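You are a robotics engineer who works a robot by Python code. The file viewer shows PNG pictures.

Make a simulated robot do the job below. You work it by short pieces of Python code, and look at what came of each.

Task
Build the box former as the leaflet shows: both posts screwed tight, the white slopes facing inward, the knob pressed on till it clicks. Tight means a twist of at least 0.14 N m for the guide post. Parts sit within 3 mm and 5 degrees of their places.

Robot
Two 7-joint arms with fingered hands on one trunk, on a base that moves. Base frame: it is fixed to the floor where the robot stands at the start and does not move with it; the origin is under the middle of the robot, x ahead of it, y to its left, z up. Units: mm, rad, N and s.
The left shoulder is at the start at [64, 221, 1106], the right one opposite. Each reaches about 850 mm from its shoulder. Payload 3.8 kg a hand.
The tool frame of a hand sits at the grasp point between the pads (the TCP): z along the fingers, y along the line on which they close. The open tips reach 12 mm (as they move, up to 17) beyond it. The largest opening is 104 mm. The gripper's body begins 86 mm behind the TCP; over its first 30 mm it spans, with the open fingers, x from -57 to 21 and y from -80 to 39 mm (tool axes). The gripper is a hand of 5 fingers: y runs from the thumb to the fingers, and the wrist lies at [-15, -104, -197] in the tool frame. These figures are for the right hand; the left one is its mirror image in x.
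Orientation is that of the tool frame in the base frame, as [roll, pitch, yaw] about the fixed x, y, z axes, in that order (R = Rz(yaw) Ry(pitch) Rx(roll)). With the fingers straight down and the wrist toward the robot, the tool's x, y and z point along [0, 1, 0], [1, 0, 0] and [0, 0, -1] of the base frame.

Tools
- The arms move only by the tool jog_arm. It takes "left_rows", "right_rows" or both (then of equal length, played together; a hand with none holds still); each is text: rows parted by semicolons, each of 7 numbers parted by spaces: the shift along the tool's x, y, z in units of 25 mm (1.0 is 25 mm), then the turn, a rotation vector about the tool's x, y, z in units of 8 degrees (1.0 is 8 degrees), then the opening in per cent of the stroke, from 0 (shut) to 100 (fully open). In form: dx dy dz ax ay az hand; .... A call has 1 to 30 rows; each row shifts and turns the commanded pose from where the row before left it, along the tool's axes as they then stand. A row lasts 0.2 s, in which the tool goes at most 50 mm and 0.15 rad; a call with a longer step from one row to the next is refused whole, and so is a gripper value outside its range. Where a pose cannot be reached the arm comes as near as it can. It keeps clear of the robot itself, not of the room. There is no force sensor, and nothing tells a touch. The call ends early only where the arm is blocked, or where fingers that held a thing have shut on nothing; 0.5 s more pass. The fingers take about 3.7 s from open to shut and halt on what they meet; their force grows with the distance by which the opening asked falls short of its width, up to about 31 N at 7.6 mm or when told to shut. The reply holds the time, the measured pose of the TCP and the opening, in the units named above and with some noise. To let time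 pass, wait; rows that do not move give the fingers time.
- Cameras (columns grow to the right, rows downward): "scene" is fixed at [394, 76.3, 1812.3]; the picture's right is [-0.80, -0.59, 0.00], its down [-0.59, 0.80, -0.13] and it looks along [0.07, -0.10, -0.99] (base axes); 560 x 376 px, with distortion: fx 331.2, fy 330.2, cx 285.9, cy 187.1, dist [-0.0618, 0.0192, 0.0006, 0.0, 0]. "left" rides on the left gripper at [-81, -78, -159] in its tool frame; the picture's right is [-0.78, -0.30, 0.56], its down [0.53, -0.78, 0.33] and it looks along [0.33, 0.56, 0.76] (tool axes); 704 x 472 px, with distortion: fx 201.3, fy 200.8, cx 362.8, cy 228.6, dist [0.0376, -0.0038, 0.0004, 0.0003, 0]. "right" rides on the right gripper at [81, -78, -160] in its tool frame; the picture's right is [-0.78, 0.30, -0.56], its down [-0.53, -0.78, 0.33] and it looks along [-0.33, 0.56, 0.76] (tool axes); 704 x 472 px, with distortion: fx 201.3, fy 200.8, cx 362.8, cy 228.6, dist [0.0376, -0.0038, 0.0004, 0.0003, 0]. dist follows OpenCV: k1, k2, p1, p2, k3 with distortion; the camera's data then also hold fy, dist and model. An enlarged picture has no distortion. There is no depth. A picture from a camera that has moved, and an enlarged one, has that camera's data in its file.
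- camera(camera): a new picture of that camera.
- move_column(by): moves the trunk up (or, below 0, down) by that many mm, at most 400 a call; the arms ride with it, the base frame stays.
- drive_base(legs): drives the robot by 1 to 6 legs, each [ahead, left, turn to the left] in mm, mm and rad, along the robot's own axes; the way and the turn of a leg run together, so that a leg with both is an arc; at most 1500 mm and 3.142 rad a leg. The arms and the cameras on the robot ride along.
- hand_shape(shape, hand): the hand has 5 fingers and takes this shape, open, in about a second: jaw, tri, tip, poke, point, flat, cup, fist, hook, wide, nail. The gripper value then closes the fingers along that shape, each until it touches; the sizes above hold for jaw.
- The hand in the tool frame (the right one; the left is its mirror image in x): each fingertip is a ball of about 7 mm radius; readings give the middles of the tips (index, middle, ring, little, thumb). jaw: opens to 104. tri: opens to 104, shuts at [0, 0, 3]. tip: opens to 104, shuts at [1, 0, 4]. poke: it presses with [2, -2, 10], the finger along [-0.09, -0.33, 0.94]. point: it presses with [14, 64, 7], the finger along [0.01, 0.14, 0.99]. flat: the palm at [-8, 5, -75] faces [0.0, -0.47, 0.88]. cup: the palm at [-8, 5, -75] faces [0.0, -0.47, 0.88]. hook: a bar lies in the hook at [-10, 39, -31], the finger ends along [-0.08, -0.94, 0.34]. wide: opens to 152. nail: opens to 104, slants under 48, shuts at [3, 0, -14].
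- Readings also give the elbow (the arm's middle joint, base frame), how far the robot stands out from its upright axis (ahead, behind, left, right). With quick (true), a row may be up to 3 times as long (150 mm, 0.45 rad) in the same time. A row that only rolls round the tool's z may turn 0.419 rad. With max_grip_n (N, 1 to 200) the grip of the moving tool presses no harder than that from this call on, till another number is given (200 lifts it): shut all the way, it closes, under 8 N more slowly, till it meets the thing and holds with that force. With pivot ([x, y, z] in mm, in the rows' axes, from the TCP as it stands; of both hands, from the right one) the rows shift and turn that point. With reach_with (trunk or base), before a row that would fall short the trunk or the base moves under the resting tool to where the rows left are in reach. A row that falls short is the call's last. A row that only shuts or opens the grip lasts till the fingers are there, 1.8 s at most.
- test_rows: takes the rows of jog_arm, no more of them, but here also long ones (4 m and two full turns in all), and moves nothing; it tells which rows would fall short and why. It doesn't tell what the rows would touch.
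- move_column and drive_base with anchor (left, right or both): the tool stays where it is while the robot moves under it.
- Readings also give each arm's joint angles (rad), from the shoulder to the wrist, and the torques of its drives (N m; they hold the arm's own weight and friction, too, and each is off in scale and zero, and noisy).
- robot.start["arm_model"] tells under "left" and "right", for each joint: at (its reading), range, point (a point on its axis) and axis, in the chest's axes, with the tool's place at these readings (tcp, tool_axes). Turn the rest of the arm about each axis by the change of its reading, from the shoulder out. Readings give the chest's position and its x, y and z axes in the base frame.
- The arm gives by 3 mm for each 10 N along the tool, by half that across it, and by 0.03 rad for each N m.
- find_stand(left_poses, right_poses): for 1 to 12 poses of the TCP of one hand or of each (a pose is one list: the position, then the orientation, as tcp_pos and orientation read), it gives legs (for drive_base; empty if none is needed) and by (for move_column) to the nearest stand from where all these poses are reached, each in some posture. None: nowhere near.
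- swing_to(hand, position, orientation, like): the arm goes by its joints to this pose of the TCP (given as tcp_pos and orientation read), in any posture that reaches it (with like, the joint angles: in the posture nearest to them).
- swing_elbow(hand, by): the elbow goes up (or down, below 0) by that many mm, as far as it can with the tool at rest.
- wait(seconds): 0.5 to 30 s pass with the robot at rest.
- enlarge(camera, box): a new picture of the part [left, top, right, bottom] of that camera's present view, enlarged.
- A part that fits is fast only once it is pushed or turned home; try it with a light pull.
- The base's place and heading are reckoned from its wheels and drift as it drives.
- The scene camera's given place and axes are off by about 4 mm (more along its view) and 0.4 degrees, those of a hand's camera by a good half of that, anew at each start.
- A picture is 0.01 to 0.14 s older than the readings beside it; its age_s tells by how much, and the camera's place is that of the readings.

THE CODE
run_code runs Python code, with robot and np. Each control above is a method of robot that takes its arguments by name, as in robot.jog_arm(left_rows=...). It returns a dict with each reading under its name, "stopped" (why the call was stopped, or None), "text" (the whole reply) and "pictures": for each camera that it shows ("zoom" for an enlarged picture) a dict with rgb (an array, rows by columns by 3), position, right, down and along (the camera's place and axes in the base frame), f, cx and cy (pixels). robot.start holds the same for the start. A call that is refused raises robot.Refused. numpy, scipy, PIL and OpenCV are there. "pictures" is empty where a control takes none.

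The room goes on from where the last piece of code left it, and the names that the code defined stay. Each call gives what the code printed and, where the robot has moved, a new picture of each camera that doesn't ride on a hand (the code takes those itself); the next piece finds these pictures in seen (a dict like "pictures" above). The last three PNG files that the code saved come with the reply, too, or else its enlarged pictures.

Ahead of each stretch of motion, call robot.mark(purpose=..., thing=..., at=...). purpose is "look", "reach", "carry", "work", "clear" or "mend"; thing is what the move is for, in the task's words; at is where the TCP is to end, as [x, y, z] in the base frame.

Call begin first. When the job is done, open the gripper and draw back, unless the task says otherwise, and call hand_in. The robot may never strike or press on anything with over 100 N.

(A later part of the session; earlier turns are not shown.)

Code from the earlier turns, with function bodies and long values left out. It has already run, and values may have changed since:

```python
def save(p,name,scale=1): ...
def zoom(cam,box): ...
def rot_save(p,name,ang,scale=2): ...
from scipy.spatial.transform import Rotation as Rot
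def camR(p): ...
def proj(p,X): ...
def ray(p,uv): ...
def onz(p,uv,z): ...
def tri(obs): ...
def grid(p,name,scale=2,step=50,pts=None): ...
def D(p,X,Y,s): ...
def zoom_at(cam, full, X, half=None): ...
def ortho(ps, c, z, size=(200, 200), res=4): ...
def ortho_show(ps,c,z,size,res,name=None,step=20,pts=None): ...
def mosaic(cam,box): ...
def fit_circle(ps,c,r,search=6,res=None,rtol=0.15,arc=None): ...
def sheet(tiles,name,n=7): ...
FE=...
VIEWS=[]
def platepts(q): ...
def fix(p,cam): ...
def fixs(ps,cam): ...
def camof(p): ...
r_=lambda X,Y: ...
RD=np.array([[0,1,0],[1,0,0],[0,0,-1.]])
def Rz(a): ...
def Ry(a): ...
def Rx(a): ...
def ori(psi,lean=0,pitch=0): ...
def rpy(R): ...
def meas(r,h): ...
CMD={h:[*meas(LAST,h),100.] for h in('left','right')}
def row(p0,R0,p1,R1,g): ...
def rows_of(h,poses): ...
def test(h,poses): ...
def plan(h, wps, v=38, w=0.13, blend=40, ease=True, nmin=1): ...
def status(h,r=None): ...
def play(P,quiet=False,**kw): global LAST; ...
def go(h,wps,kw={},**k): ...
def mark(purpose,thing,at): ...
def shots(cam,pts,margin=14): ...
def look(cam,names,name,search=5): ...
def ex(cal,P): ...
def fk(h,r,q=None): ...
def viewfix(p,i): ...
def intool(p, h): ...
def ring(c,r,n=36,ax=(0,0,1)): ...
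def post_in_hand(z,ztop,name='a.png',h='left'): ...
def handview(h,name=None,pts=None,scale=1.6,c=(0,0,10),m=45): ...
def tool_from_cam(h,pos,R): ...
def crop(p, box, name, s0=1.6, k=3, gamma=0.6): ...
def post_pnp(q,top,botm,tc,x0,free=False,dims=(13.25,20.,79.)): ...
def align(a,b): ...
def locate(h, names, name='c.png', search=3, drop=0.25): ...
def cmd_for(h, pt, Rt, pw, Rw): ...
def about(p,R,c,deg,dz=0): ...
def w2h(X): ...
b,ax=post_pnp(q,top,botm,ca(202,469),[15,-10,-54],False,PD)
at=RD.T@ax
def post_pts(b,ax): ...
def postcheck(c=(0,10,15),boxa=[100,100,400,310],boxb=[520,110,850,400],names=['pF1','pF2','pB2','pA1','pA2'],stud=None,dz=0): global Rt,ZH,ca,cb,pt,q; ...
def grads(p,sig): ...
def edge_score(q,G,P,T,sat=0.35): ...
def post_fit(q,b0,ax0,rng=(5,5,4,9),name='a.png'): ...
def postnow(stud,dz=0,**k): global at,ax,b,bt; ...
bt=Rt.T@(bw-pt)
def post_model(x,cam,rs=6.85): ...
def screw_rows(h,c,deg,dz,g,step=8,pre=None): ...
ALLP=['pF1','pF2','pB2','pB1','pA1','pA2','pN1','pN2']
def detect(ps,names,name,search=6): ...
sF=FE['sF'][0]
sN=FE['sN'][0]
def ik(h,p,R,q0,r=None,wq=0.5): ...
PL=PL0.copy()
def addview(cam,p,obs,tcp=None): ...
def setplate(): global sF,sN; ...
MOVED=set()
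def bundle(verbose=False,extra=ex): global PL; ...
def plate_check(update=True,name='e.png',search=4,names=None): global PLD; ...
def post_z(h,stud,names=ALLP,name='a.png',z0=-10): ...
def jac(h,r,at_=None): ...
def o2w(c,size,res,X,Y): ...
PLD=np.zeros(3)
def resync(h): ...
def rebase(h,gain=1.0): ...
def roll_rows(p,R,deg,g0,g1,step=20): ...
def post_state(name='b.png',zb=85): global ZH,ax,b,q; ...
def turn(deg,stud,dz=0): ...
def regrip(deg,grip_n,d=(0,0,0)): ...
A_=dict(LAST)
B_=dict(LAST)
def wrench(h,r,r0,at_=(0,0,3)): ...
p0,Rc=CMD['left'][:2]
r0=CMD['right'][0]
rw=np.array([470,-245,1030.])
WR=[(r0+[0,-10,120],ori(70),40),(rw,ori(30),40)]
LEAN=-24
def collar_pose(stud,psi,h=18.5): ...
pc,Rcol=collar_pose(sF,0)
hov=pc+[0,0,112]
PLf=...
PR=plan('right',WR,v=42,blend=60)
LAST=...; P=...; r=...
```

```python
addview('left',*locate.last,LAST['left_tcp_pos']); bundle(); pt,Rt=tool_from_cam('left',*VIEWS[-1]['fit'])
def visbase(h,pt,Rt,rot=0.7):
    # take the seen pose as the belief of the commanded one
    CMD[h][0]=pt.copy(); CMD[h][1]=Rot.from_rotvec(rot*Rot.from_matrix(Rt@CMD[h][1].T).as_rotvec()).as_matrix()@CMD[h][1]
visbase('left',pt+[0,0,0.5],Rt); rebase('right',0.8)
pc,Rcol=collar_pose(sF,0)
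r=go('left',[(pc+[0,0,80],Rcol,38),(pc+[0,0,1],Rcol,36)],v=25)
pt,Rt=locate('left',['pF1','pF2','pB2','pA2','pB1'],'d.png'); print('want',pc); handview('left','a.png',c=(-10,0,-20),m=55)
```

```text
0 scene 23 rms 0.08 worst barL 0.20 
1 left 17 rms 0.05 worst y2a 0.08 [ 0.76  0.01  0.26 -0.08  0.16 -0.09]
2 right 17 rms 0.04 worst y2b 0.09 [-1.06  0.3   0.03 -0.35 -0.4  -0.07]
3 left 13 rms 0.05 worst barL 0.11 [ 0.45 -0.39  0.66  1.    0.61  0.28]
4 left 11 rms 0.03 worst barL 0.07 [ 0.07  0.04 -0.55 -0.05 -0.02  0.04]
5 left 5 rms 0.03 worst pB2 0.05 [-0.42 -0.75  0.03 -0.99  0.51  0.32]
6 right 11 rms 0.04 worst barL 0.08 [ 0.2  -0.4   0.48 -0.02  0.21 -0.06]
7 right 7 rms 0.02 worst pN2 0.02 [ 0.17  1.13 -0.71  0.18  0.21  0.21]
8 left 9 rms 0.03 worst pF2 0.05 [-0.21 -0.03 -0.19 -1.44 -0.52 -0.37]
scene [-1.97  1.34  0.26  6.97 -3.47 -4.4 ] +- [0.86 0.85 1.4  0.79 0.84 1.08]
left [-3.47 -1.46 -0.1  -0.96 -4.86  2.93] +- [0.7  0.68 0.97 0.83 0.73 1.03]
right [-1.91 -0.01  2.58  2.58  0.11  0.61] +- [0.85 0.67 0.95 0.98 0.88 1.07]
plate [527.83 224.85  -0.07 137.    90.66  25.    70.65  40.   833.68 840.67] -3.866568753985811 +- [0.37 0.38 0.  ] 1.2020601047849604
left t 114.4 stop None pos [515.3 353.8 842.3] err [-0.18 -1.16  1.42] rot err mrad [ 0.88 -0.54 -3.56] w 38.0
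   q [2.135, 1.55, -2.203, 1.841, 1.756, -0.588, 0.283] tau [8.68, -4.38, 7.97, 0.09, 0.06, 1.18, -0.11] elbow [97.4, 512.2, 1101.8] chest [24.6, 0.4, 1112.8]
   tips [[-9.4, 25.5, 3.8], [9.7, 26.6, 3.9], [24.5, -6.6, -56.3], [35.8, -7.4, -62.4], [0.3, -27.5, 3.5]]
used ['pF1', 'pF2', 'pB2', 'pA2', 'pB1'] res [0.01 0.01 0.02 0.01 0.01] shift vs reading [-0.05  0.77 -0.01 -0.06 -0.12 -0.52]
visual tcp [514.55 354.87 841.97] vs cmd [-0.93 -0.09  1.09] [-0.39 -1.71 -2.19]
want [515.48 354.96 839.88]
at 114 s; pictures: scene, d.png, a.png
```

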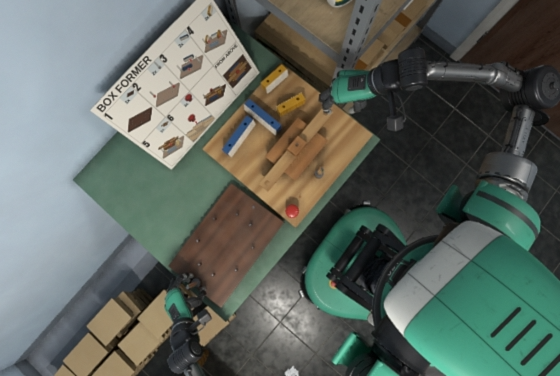

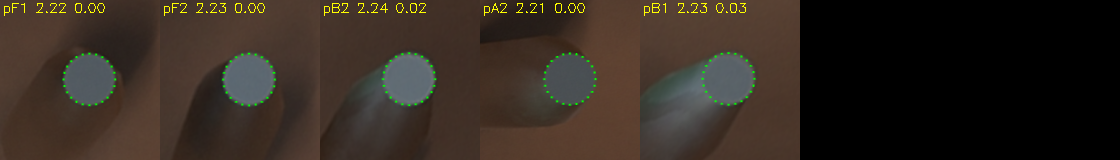

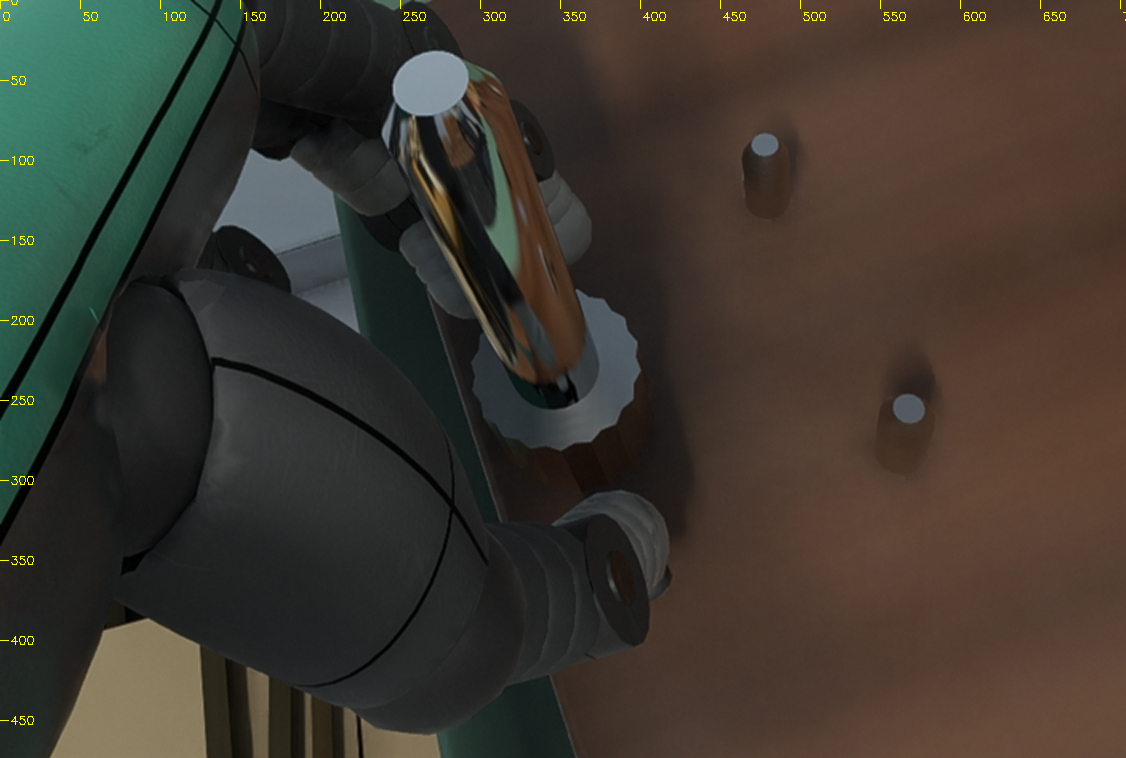

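```python
def post_z(h,stud,names=ALLP,name='a.png',z0=-11,margin=30,zc=25):
    pt,Rt=locate(h,names,None)
    f,zs=shots(h,[stud+[0,0,zc]],margin=margin); qq=intool(zs[0],h); qw=dict(qq); M=Rt@RD.T
    qw['position']=pt+M@qq['position']
    for k in('right','down','along'): qw[k]=M@qq[k]
    import io,contextlib
    buf=io.StringIO()
    with contextlib.redirect_stdout(buf): b_,a_=post_fit(qw,stud+[0,0,z0],np.array([0,0,1.]),rng=(.5,.5,4,2),name=name)
    ph=float(buf.getvalue().split()[-1])
    c=b_+a_*15; u=qw['position']-c; s=-((c-stud)[:2]@u[:2])/(u[:2]@u[:2]); az=np.degrees(np.arctan2(u[1],u[0]))
    print('DEPTH on axis',c+s*u-[0,0,15]-stud,'tilt',np.degrees(a_[:2]),'score',buf.getvalue().split()[1][:4],'PHASE vs plate %.1f'%((az+ph-np.degrees(PL[2]+PLD[2]))%20))
    return pt,Rt
NF=['pF1','pF2','pB2','pA2','pB1']
post_z('left',sF,NF,zc=40,margin=32)
e=CMD['left'][0]+[0.8,0,-2.6]; mark('reach','guide post',e)
r=play({'left':[(e,Rcol,33),(e,Rcol,0)]},max_grip_n=200); A_=dict(LAST)
plate_check(name=None); post_z('left',sF,NF,zc=40,margin=32)
cF=e+ori(0)@[-1.5,0.8,0]
def twist(deg,which,names):
    P=screw_rows('left',cF,-deg,0,0,step=5); mark('work','guide post',P[-1][0]); r=play({'left':P})
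    plate_check(name='e.png',search=10); post_z('left',FE[which][0],names,zc=40,margin=32); wrench('left',LAST,A_); return r
r=twist(12,'sF',NF)
```

```text
used ['pF1', 'pF2', 'pB2', 'pA2', 'pB1'] res [0.   0.01 0.02 0.01 0.01] shift vs reading [-0.05  0.77 -0.01 -0.05 -0.13 -0.53]
visual tcp [514.55 354.87 841.97] vs cmd [-0.93 -0.09  1.1 ] [-0.38 -1.71 -2.2 ]
DEPTH on axis [ -0.     0.   -12.08] tilt [-0.64 -0.03] score 1.46 PHASE vs plate 4.7
left t 116.3 stop None pos [515.5 352.8 839.7] err [-0.78 -2.16  1.42] rot err mrad [ 0.88 -0.54 -3.56] w 17.7
   q [2.128, 1.543, -2.206, 1.84, 1.754, -0.578, 0.286] tau [8.67, -3.75, 7.7, -0.25, -0.23, 1.24, -0.17] elbow [98.1, 511.7, 1101.3] chest [24.6, 0.2, 1112.8]
   tips [[-8.1, 14.7, 2.6], [8.9, 15.2, 3.4], [24.0, -6.6, -60.0], [36.8, -6.7, -65.8], [-1.7, -17.3, 3.1]]
plate moved [-0.    0.01] deg -0.00 ['pF1', 'pF2', 'pB2', 'pB1', 'pA1', 'pA2', 'pN1', 'pN2'] max res 0.14
used ['pF1', 'pF2', 'pB2', 'pA2', 'pB1'] res [0.02 0.02 0.02 0.01 0.02] shift vs reading [-0.31  1.1   0.35  0.42 -0.02  0.22]
visual tcp [515.48 353.57 839.5 ] vs cmd [-0.8  -1.39  1.23] [-0.4  -2.65 -1.9 ]
DEPTH on axis [  0.    -0.02 -12.15] tilt [-0.64  0.01] score 1.31 PHASE vs plate 4.7
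left t 117.6 stop None pos [518.1 355.6 838.8] err [1.49 0.51 0.52] rot err mrad [ 2.33 -2.91  8.69] w 15.6
   q [2.08, 1.471, -2.175, 1.707, 2.093, -0.654, -0.154] tau [9.57, -5.43, 8.75, 2.81, 1.23, 0.38, 0.01] elbow [119.1, 510.1, 1104.6] chest [24.9, 0.7, 1112.0]
   tips [[-11.5, 14.4, 3.7], [6.4, 15.3, 4.1], [24.9, -3.9, -66.2], [36.1, -5.7, -70.0], [-3.0, -18.3, 2.1]]
plate moved [-0.01 -0.  ] deg -0.00 ['pF1', 'pF2', 'pB2', 'pB1', 'pA1', 'pA2', 'pN1', 'pN2'] max res 0.13
used ['pF1', 'pF2', 'pB2', 'pA2', 'pB1'] res [0.03 0.02 0.02 0.02 0.04] shift vs reading [-1.87  0.68 -0.87  1.56  0.45  0.76]
visual tcp [516.76 356.28 838.06] vs cmd [ 0.15  1.18 -0.22] [ 1.83 -3.06  8.85]
DEPTH on axis [  0.     0.02 -12.08] tilt [-0.71  0.16] score 1.26 PHASE vs plate 15.4
on hand, tool axes: F [5.13 1.15 1.94] M [-0.49  0.87 -0.67] | 4-dof F [7.69 3.88 2.39] Mz(world) 0.101 res [-0.13 -0.21 -0.1  -0.33  0.26 -0.02 -0.01]
at 118 s; pictures: scene, e.png, a.png
```

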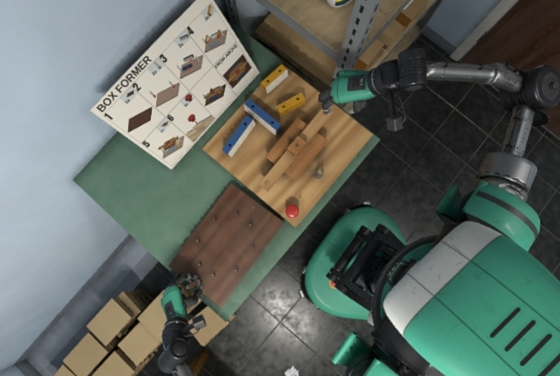

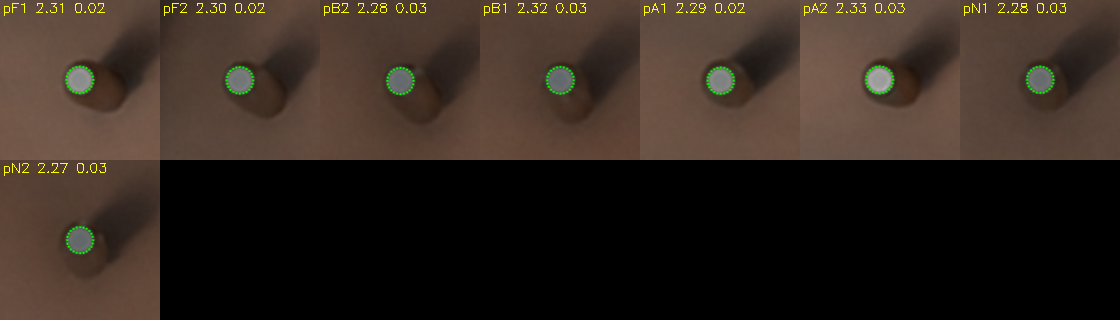

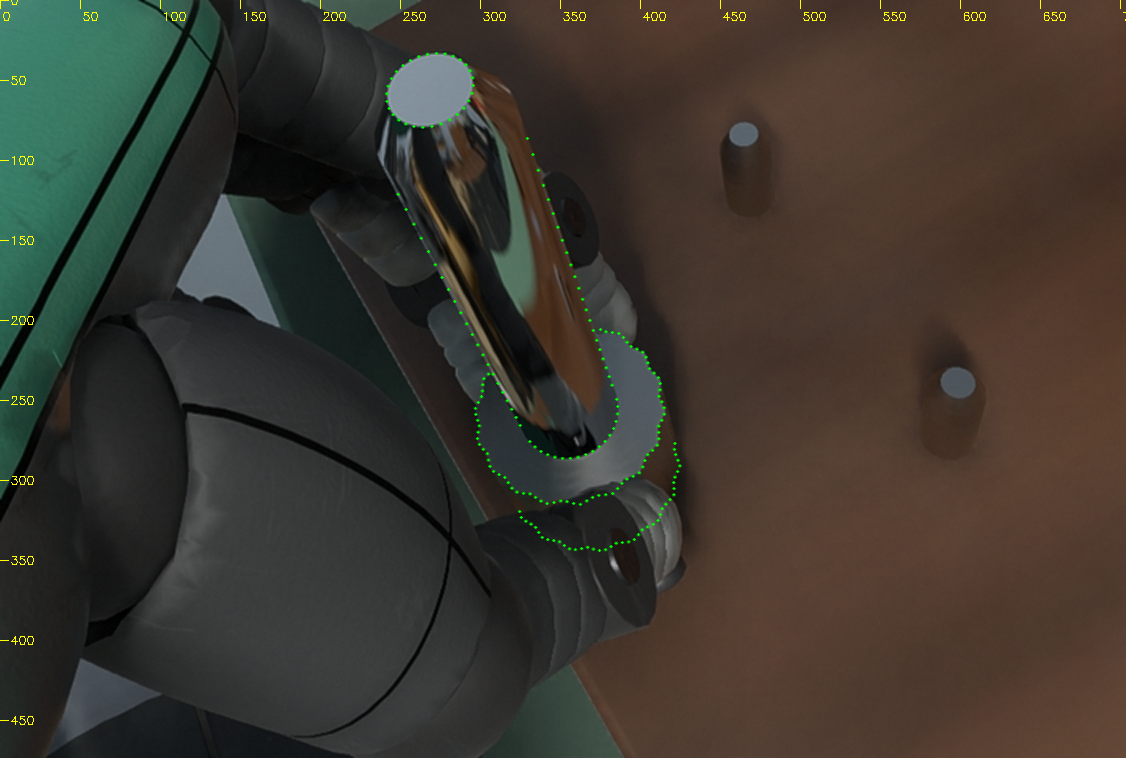

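```python
r=twist(12,'sF',NF)
```

```text
left t 118.7 stop None pos [517.2 353.3 838.7] err [ 0.24 -1.86  0.42] rot err mrad [-1.24 -0.05 13.32] w 15.7
   q [2.012, 1.384, -2.121, 1.567, 2.325, -0.796, -0.487] tau [9.78, -4.33, 7.45, 0.85, 1.07, -0.18, -0.22] elbow [144.2, 502.5, 1110.0] chest [25.0, 0.2, 1112.0]
   tips [[-10.3, 13.9, 2.7], [8.7, 13.7, 2.3], [24.9, -3.9, -66.2], [36.1, -5.7, -70.0], [-3.2, -17.5, 3.0]]
plate moved [-0. -0.] deg 0.00 ['pF1', 'pF2', 'pB2', 'pB1', 'pA1', 'pA2', 'pN1', 'pN2'] max res 0.14
used ['pF1', 'pF2', 'pB2', 'pA2', 'pB1'] res [0.01 0.01 0.02 0.01 0.02] shift vs reading [-0.73  1.33 -0.53  0.45  0.24  0.46]
visual tcp [517.18 355.62 838.97] vs cmd [0.22 0.47 0.69] [-2.   -2.29 11.89]
DEPTH on axis [ -0.01  -0.03 -12.12] tilt [-0.67  0.24] score 1.21 PHASE vs plate 15.2
on hand, tool axes: F [-1.88  0.04  2.09] M [-0.63  2.13 -1.6 ] | 4-dof F [5.4  5.13 3.11] Mz(world) 0.273 res [ 0.48 -0.44 -0.82 -0.82  0.68 -0.03 -0.02]
at 119 s; pictures: scene, e.png, a.png
```

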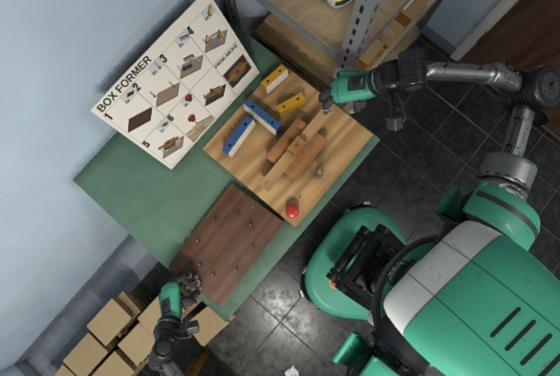

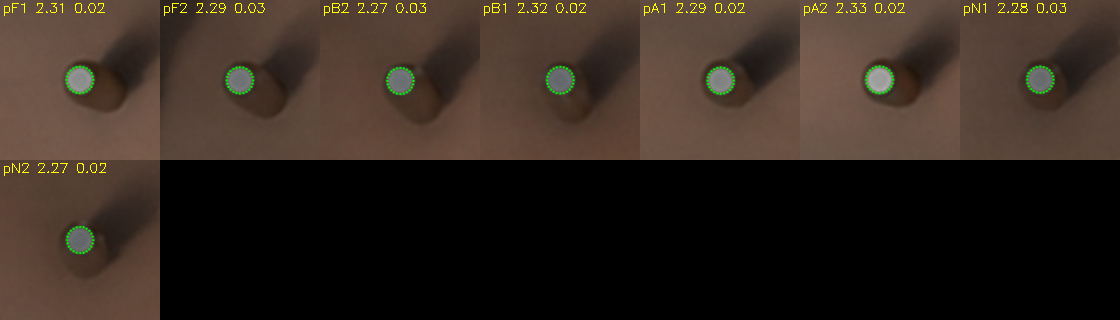

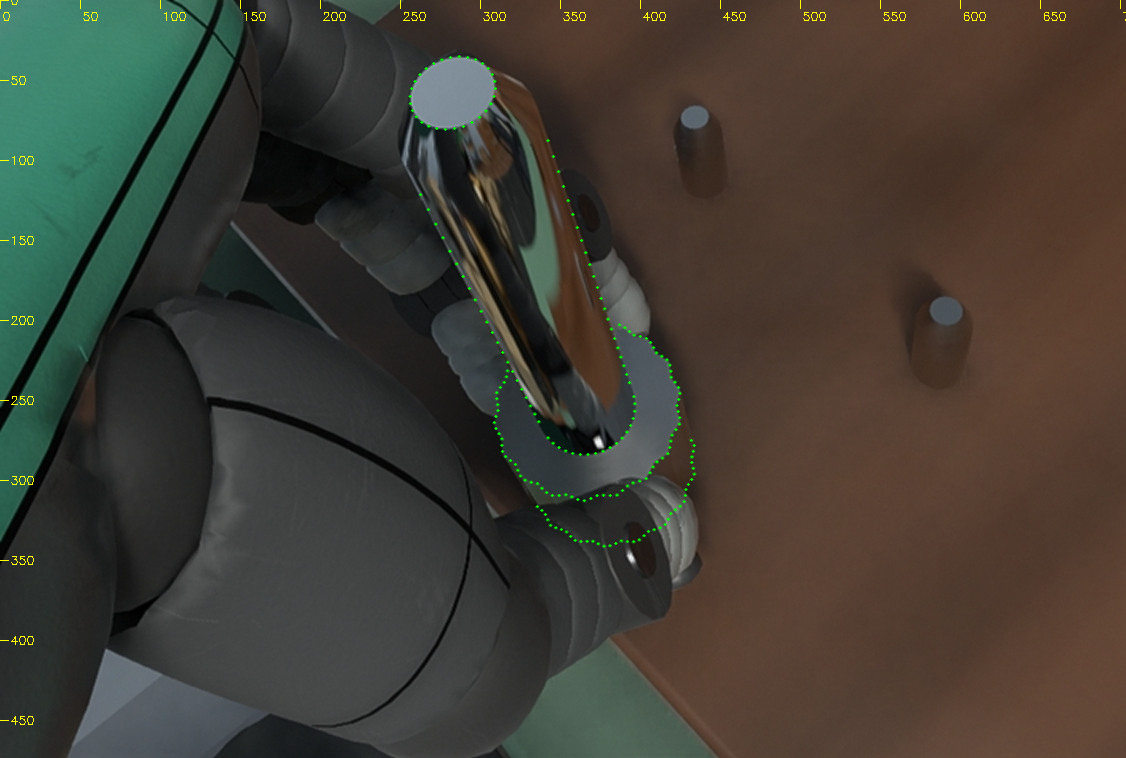

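```python
B_=dict(LAST); p0,Rc=CMD['left'][:2]
mark('clear','guide post',p0+[0,0,115])
r=play({'left':[(p0,Rc,34)]}); wrench('left',B_,LAST); print('rot change',1e3*Rot.from_matrix(meas(B_,'left')[1]@meas(LAST,'left')[1].T).as_rotvec())
plate_check(name=None); post_z('left',sF,NF,zc=40,margin=32)
# parts after the board was nudged
PARTS=['postB','barL','barR','kpin','b1a','b1b','b2a','b2b','y1a','y1b','y2a','y2b']
def parts_check(names,search=7,name='b.png'):
    f,o=look('scene',names,name,search)
    for k in o: print(k,detect.X[k],'moved',detect.X[k]-FE[k][0]); FE[k]=(detect.X[k].copy(),FE[k][1]); MOVED.add(k)
parts_check(PARTS)
```

```text
left t 120.2 stop None pos [516.8 353.5 838.6] err [-0.16 -1.66  0.32] rot err mrad [-1.24 -0.04  4.32] w 35.4
   q [2.009, 1.382, -2.119, 1.564, 2.33, -0.801, -0.497] tau [10.55, -3.31, 7.86, -0.62, 0.54, 0.7, -0.16] elbow [143.8, 501.8, 1112.0] chest [24.2, 0.1, 1112.1]
   tips [[-9.6, 23.8, 3.4], [8.4, 24.0, 4.2], [24.9, -7.1, -55.4], [37.4, -9.1, -63.5], [0.2, -26.1, 2.9]]
on hand, tool axes: F [ 0.71 -0.55 -1.17] M [-0.39  0.73 -0.66] | 4-dof F [ 3.35  1.6  -0.9 ] Mz(world) 0.209 res [-0.26 -0.22 -0.06 -0.3   0.19 -0.03 -0.  ]
rot change [ 0. -0.  9.]
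plate moved [-0. -0.] deg -0.00 ['pF1', 'pF2', 'pB2', 'pB1', 'pA1', 'pA2', 'pN1', 'pN2'] max res 0.14
used ['pF1', 'pF2', 'pB2', 'pA2', 'pB1'] res [0.   0.01 0.03 0.02 0.03] shift vs reading [-0.72  0.73 -0.78 -0.61 -0.25 -1.57]
visual tcp [516.17 354.91 838.84] vs cmd [-0.79 -0.25  0.56] [-2.35 -1.95  2.58]
DEPTH on axis [ -0.    -0.01 -12.11] tilt [-0.6   0.15] score 1.44 PHASE vs plate 15.3
postB [ 420.66 -118.69  908.47] moved [ 0.88 -5.11  0.  ]
barL [524.22   1.32 864.22] moved [-0.05 -4.43  0.  ]
kpin [ 518.45 -135.87  900.41] moved [ 0.91 -4.67  0.  ]
b1a [687.21 -26.07 844.24] moved [-0.04 -3.04  0.  ]
b1b [ 690.34 -105.99  844.2 ] moved [ 0.67 -3.03  0.  ]
b2a [ 626.69 -158.89  844.19] moved [ 1.12 -3.68  0.  ]
b2b [ 706.45 -164.26  844.19] moved [ 1.12 -2.83  0.  ]
y1a [ 718.64 -258.05  844.24] moved [ 2.01 -2.68  0.  ]
y1b [ 709.98 -307.29  844.23] moved [ 2.49 -2.73  0.  ]
y2a [ 629.45 -220.29  844.2 ] moved [ 1.59 -3.56  0.  ]
y2b [ 609.66 -266.14  844.24] moved [ 2.16 -3.62  0.  ]
at 120 s; pictures: scene, a.png, b.png
```

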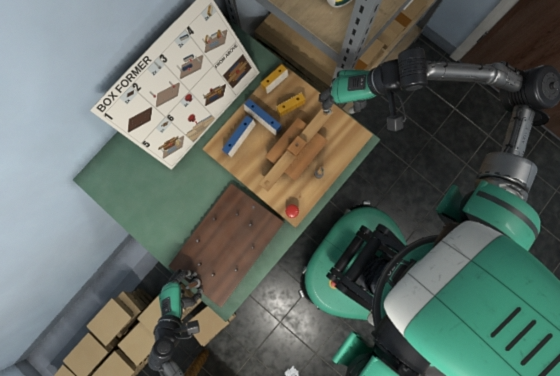

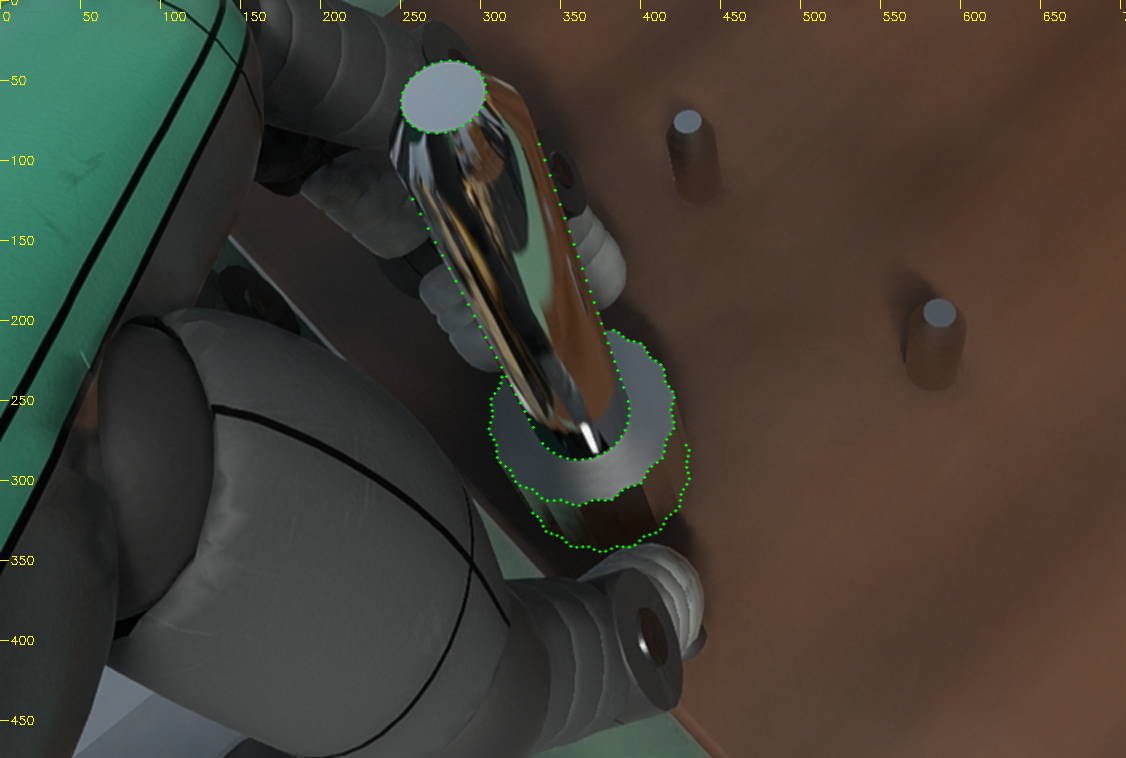

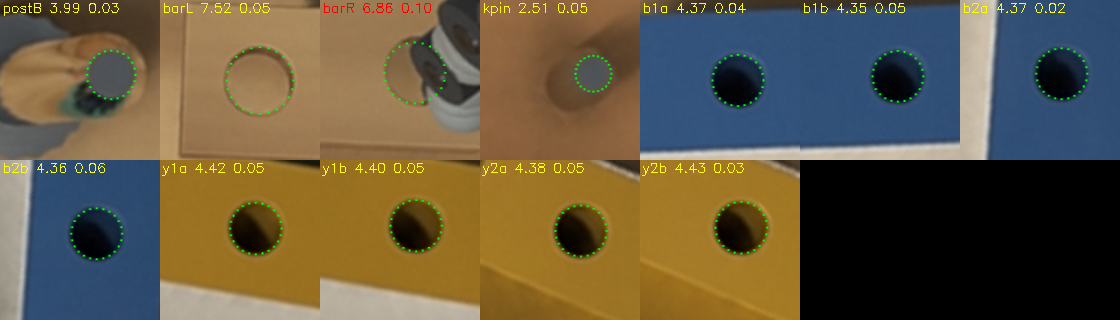

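```python
p0,Rc=CMD['left'][:2]; pB=FE['postB'][0]; hov=pB+[0,0,45]+ori(-25)@[0.6,0,0]
W=[(p0+[0,0,135],Rc,38),(hov+[15,60,30],ori(-25),38),(hov,ori(-25),38)]
sp=np.array([sN[0],sN[1],908])
print(test('left',W+[(hov-[0,0,63],ori(-25)),(hov+[0,0,10],ori(-25)),(sp+[0,0,50],ori(125)),(sp,ori(125))]+[(sp,ori(a)) for a in range(105,-180,-20)]).split('\n')[0])
mark('reach','guide post',pB-[0,0,17])
r=go('left',W,blend=35,v=42)
r=robot.hand_shape(shape='tip',hand='left'); LAST=r; CMD['left'][2]=100.; status('left')
pt,Rt=locate('left',['postB','kpin','barL','b2a','y2a','y2b','b1b'],'d.png'); handview('left','a.png',c=(0,0,50),m=70)
```

```text
every row is in reach
left t 124.2 stop None pos [ 422.8 -122.2  954.1] err [ 1.88 -4.05  0.63] rot err mrad [-3.03  5.36  4.53] w 38.4
   q [2.321, 0.195, -1.871, 1.96, 1.353, -1.052, 1.466] tau [12.18, 1.81, 6.43, -4.27, -1.09, 0.43, -0.02] elbow [316.8, 248.2, 1251.9] chest [25.0, 0.6, 1111.8]
   tips [[-8.5, 26.5, 3.7], [8.7, 25.7, 3.8], [25.0, -7.5, -54.7], [36.2, -7.7, -61.9], [0.2, -27.1, 2.4]]
left t 125.1 stop None pos [ 422.8 -122.   954.2] err [ 1.88 -3.85  0.73] rot err mrad [-3.03  5.36  4.53] w 97.2
   q [2.321, 0.197, -1.871, 1.962, 1.353, -1.051, 1.466] tau [12.15, 1.97, 6.59, -4.62, -0.94, 0.29, -0.12] elbow [315.4, 249.7, 1251.5] chest [25.0, 0.5, 1111.8]
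   tips [[0.0, 58.6, 1.6], [9.3, -3.4, -43.9], [25.0, -7.5, -54.7], [36.2, -7.7, -61.9], [-0.2, -59.7, 2.0]]
used ['postB', 'b2a', 'y2a', 'y2b'] res [0.02 0.04 0.03 0.07] shift vs reading [ 0.11  0.58  0.08 -0.97 -0.98  0.74]
visual tcp [ 422.22 -119.94  954.27] vs cmd [ 1.3  -1.79  0.8 ] [-3.85  4.66  3.46]
at 127 s; pictures: scene, d.png, a.png
```

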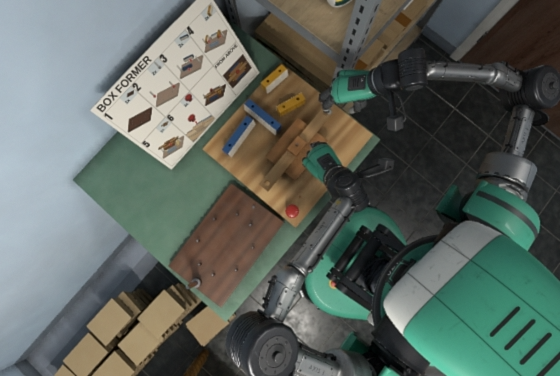

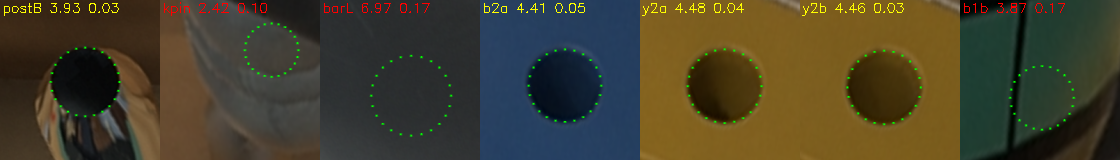

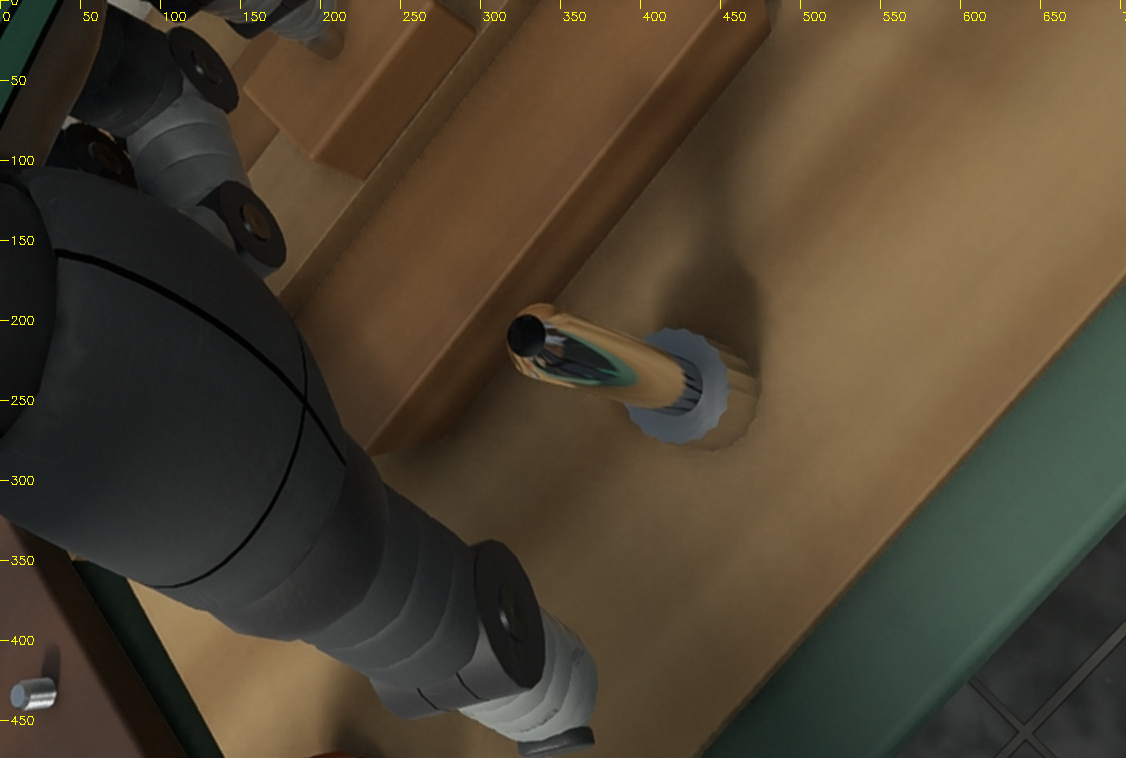

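```python
visbase('left',pt,Rt); Rg=ori(-25); g=pB-[0,0,17.5]-Rg@[-0.7,0.2,0]; p0,R0c=CMD['left'][:2]
P=plan('left',[(g,Rg,24)],v=6.5); n=len(P); P=[(a,b_,max(24,100-8*(i+1))) for i,(a,b_,_) in enumerate(P)]
r=play({'left':P}); post_state(zb=83)
```

```text
left t 131.8 stop None pos [ 422.1 -119.6  892.9] err [ 1.32 -1.63  1.93] rot err mrad [2.48 0.61 5.54] w 21.3
   q [2.225, 0.148, -1.974, 1.977, 1.168, -1.007, 1.597] tau [12.63, 0.92, 6.55, -3.15, -0.9, 0.0, -0.11] elbow [329.0, 234.6, 1224.7] chest [25.1, 0.3, 1111.4]
   tips [[-1.4, 14.0, 2.6], [8.4, -4.8, -48.3], [25.7, -6.2, -56.7], [36.4, -8.3, -63.4], [0.1, -15.0, 1.7]]
score 1.1400860055211592 phase 14.951705420884142
bottom in tool [-0.79 -0.75 84.23] at grip [-1.01 -1.15  3.5 ] tilt [-0.15 -0.28]
at 132 s; pictures: scene, b.png
```

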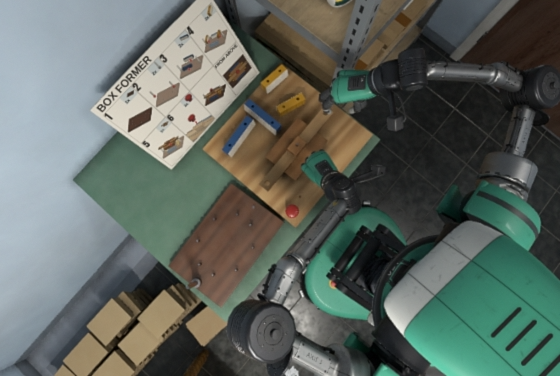

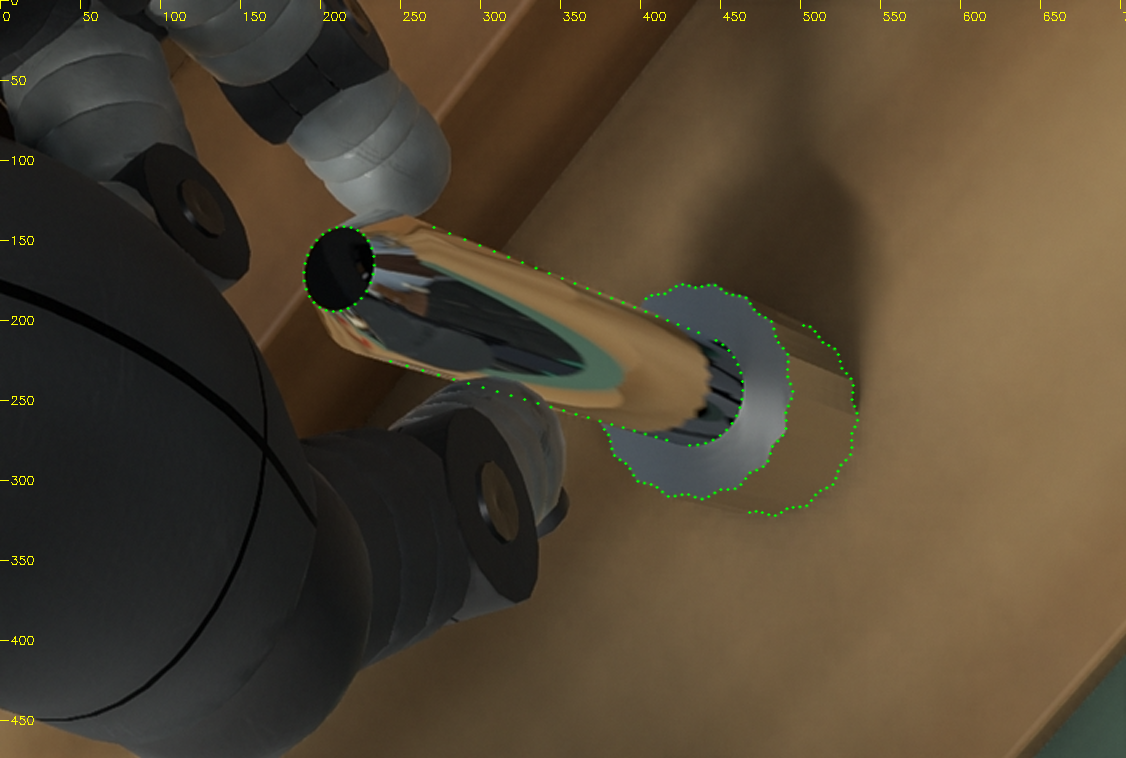

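```python
p0,Rg=CMD['left'][:2]; p0=p0+Rg@[0,-0.7,0]
r=play({'left':[(p0,Rg,0)]},max_grip_n=10); post_state(zb=84,name='a.png')
mark('carry','guide post',[sN[0],sN[1],910])
r=play({'left':[(p0+[0,0,z_],Rg,0) for z_ in(3,9,17,22)]}); post_state(zb=84)
```

```text
left t 133.2 stop None pos [ 419.7 -119.7  892.4] err [-0.44 -2.02  1.43] rot err mrad [2.48 0.61 5.54] w 7.9
   q [2.225, 0.147, -1.974, 1.981, 1.166, -1.009, 1.602] tau [12.7, 1.32, 6.74, -3.66, -1.14, 0.19, -0.05] elbow [329.0, 234.6, 1224.7] chest [25.0, 0.3, 1111.4]
   tips [[-1.0, 11.2, 3.8], [8.9, -2.9, -51.0], [25.5, -6.8, -60.1], [35.8, -8.4, -66.3], [-0.3, -11.9, 2.3]]
score 1.0265144064823786 phase 14.956595090635618
bottom in tool [ 0.05  0.57 83.45] at grip [-0.91  0.85  3.5 ] tilt [-0.69  0.2 ]
left t 134.3 stop None pos [ 419.4 -117.9  915.3] err [-0.74 -0.22  2.33] rot err mrad [ 0.65 -0.96 -2.46] w 7.9
   q [2.272, 0.171, -1.943, 1.988, 1.234, -1.014, 1.552] tau [12.73, 1.99, 7.1, -4.3, -1.03, 0.2, -0.19] elbow [324.7, 245.9, 1240.0] chest [24.7, -0.5, 1111.9]
   tips [[-0.6, 12.6, 4.3], [7.8, -2.5, -58.2], [24.9, -4.6, -65.9], [36.6, -5.6, -70.0], [-0.3, -11.9, 2.3]]
score 1.1091561037570274 phase 16.926938194744622
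bottom in tool [ 0.39 -0.84 83.28] at grip [-1.22  1.    3.5 ] tilt [-1.15  1.32]
at 134 s; pictures: scene, a.png, b.png
```

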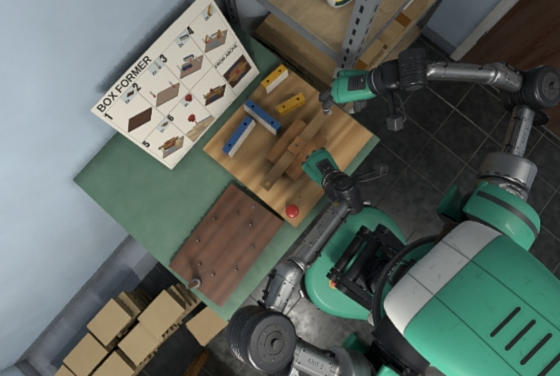

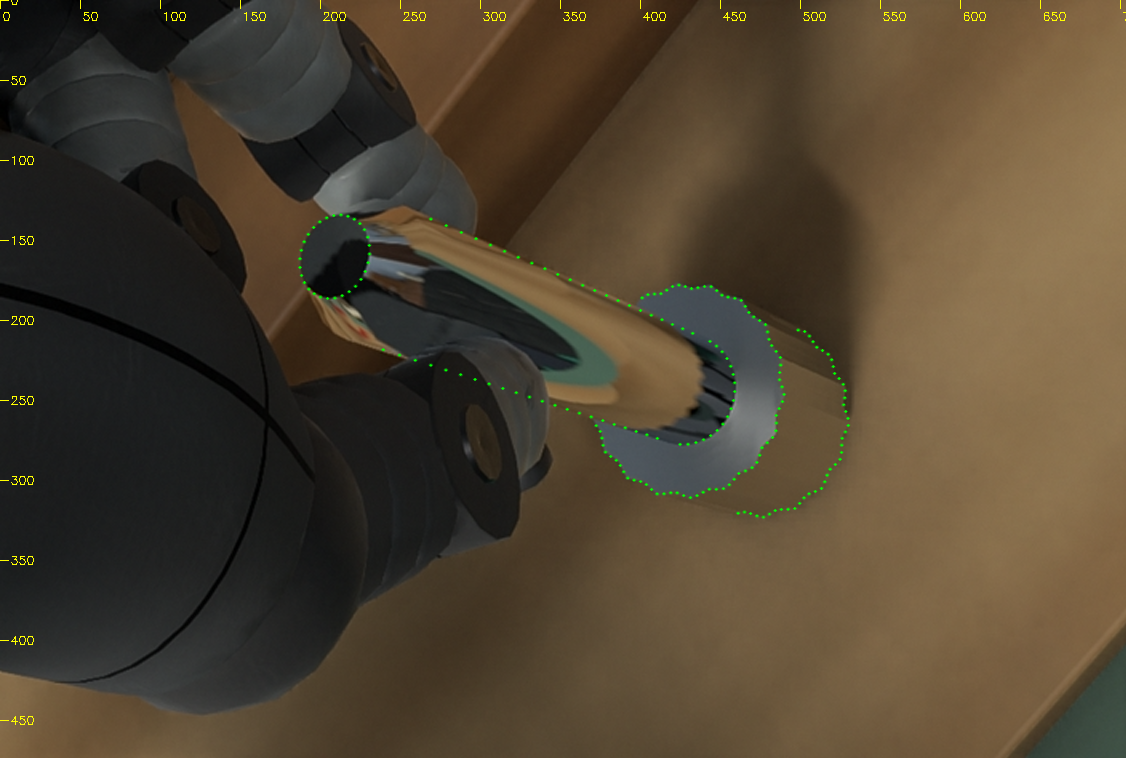

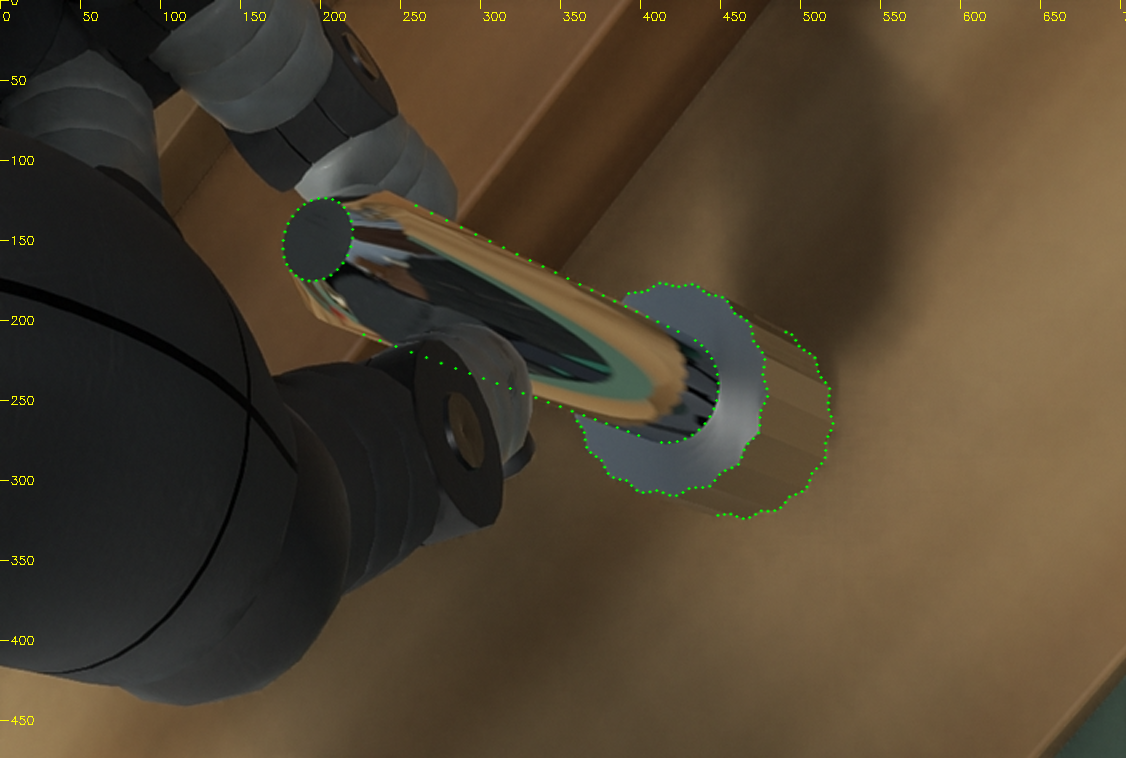

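```python
p0=CMD['left'][0]; tgt=np.array([sN[0],sN[1],924.])
r=go('left',[(np.r_[p0[:2]+[0,10],968],ori(5),0),(np.r_[tgt[:2],968],ori(108),0),(tgt,ori(125),0)],blend=30,w=0.145,v=30)
NN=['pN1','pN2','pA1','pB1','pB2','pF2','pF1','pA2']
def post_vs(stud,names,zb=84):
    global pt,Rt,bt,at
    pt,Rt=locate('left',names,'d.png'); post_state(zb=zb); bt=RD.T@b; at=RD.T@ax
    print('bottom vs stud',pt+Rt@bt-stud,'axis',np.degrees(Rt@at)[:2])
post_vs(sN,NN)
```

```text
left t 139.0 stop None pos [519.   77.1 925.4] err [ 1.1  -2.37  1.4 ] rot err mrad [ 6.63 -1.47 -2.26] w 8.8
   q [2.206, 0.005, -2.264, 1.129, 2.222, -1.871, 3.011] tau [16.8, 0.57, 4.7, -5.98, -0.44, -1.14, -0.2] elbow [334.8, 198.2, 1214.8] chest [24.5, -0.6, 1112.2]
   tips [[-0.9, 11.7, 3.9], [7.8, -2.5, -58.2], [24.9, -4.6, -65.9], [36.6, -5.6, -70.0], [-0.3, -11.9, 2.3]]
used ['pN1', 'pN2', 'pA1', 'pB1', 'pB2', 'pF2', 'pF1', 'pA2'] res [0.02 0.01 0.02 0.02 0.05 0.04 0.02 0.  ] shift vs reading [ 1.06  1.   -0.45 -0.55 -1.72 -0.28]
visual tcp [520.26  78.45 924.48] vs cmd [ 2.36 -1.02  0.48] [ 6.06 -1.63 -2.65]
score 1.5109256363431136 phase 17.03072248206578
bottom in tool [ 0.71 -2.47 82.55] at grip [-1.31  0.42  3.5 ] tilt [-1.46  2.1 ]
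bottom vs stud [ 3.33 -2.95  8.24] axis [-0.09  2.21]
at 139 s; pictures: scene, d.png, b.png
```

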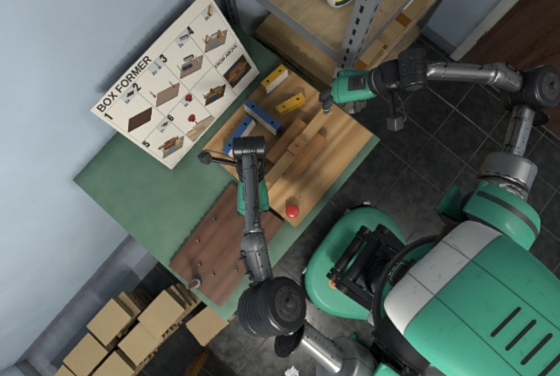

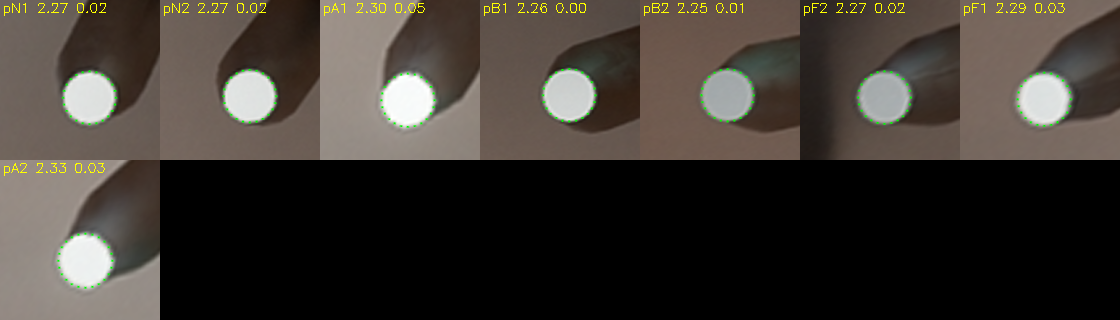

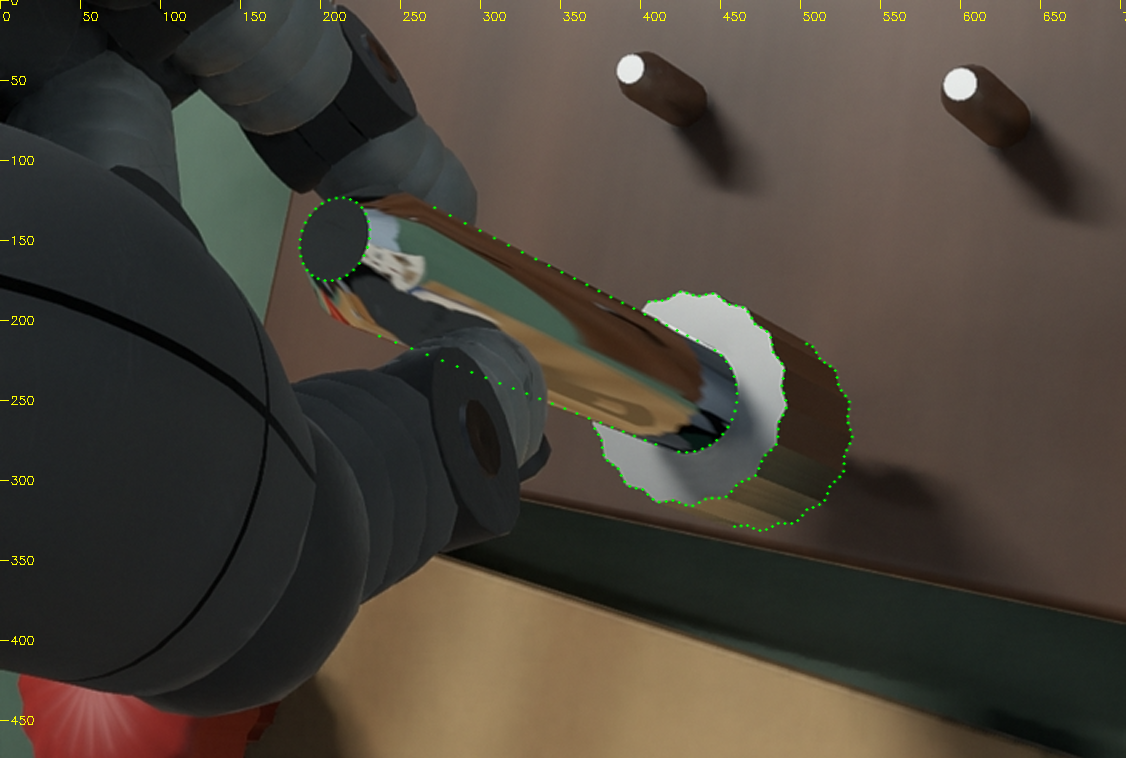

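```python
Rw=Rz(-6)@align(Rt@at,np.array([0,0,1.]))@Rt; pw=sN+[0,0,2]-Rw@bt
pc,Rc=cmd_for('left',pt,Rt,pw,Rw)
r=go('left',[(pc,Rc,0)],v=6,w=0.08); post_vs(sN,NN)
```

```text
left t 139.9 stop None pos [516.6  78.1 920. ] err [ 2.02 -1.23  2.22] rot err mrad [ 1.71 -5.    3.76] w 8.7
   q [2.213, -0.007, -2.267, 1.178, 2.164, -1.859, 2.967] tau [16.19, 1.07, 4.33, -5.95, -0.53, -1.15, -0.11] elbow [333.5, 197.4, 1216.7] chest [24.7, -0.5, 1112.2]
   tips [[-0.9, 11.7, 3.9], [7.8, -2.5, -58.2], [24.9, -4.6, -65.9], [36.6, -5.6, -70.0], [-0.3, -11.9, 2.3]]
used ['pN1', 'pN2', 'pA1', 'pB1', 'pB2', 'pF2', 'pF1', 'pA2'] res [0.01 0.04 0.03 0.03 0.03 0.07 0.03 0.04] shift vs reading [ 0.18  1.13 -0.33 -2.59  0.31  0.65]
visual tcp [517.64  78.89 919.11] vs cmd [ 3.05 -0.44  1.34] [-0.1  -2.57  3.21]
score 1.5598239115441233 phase 17.524787950435382
bottom in tool [ 1.21 -3.35 82.45] at grip [-1.27  0.36  3.5 ] tilt [-1.8   2.69]
bottom vs stud [ 0.71 -0.93  2.92] axis [-0.02  1.02]
at 140 s; pictures: scene, d.png, b.png
```

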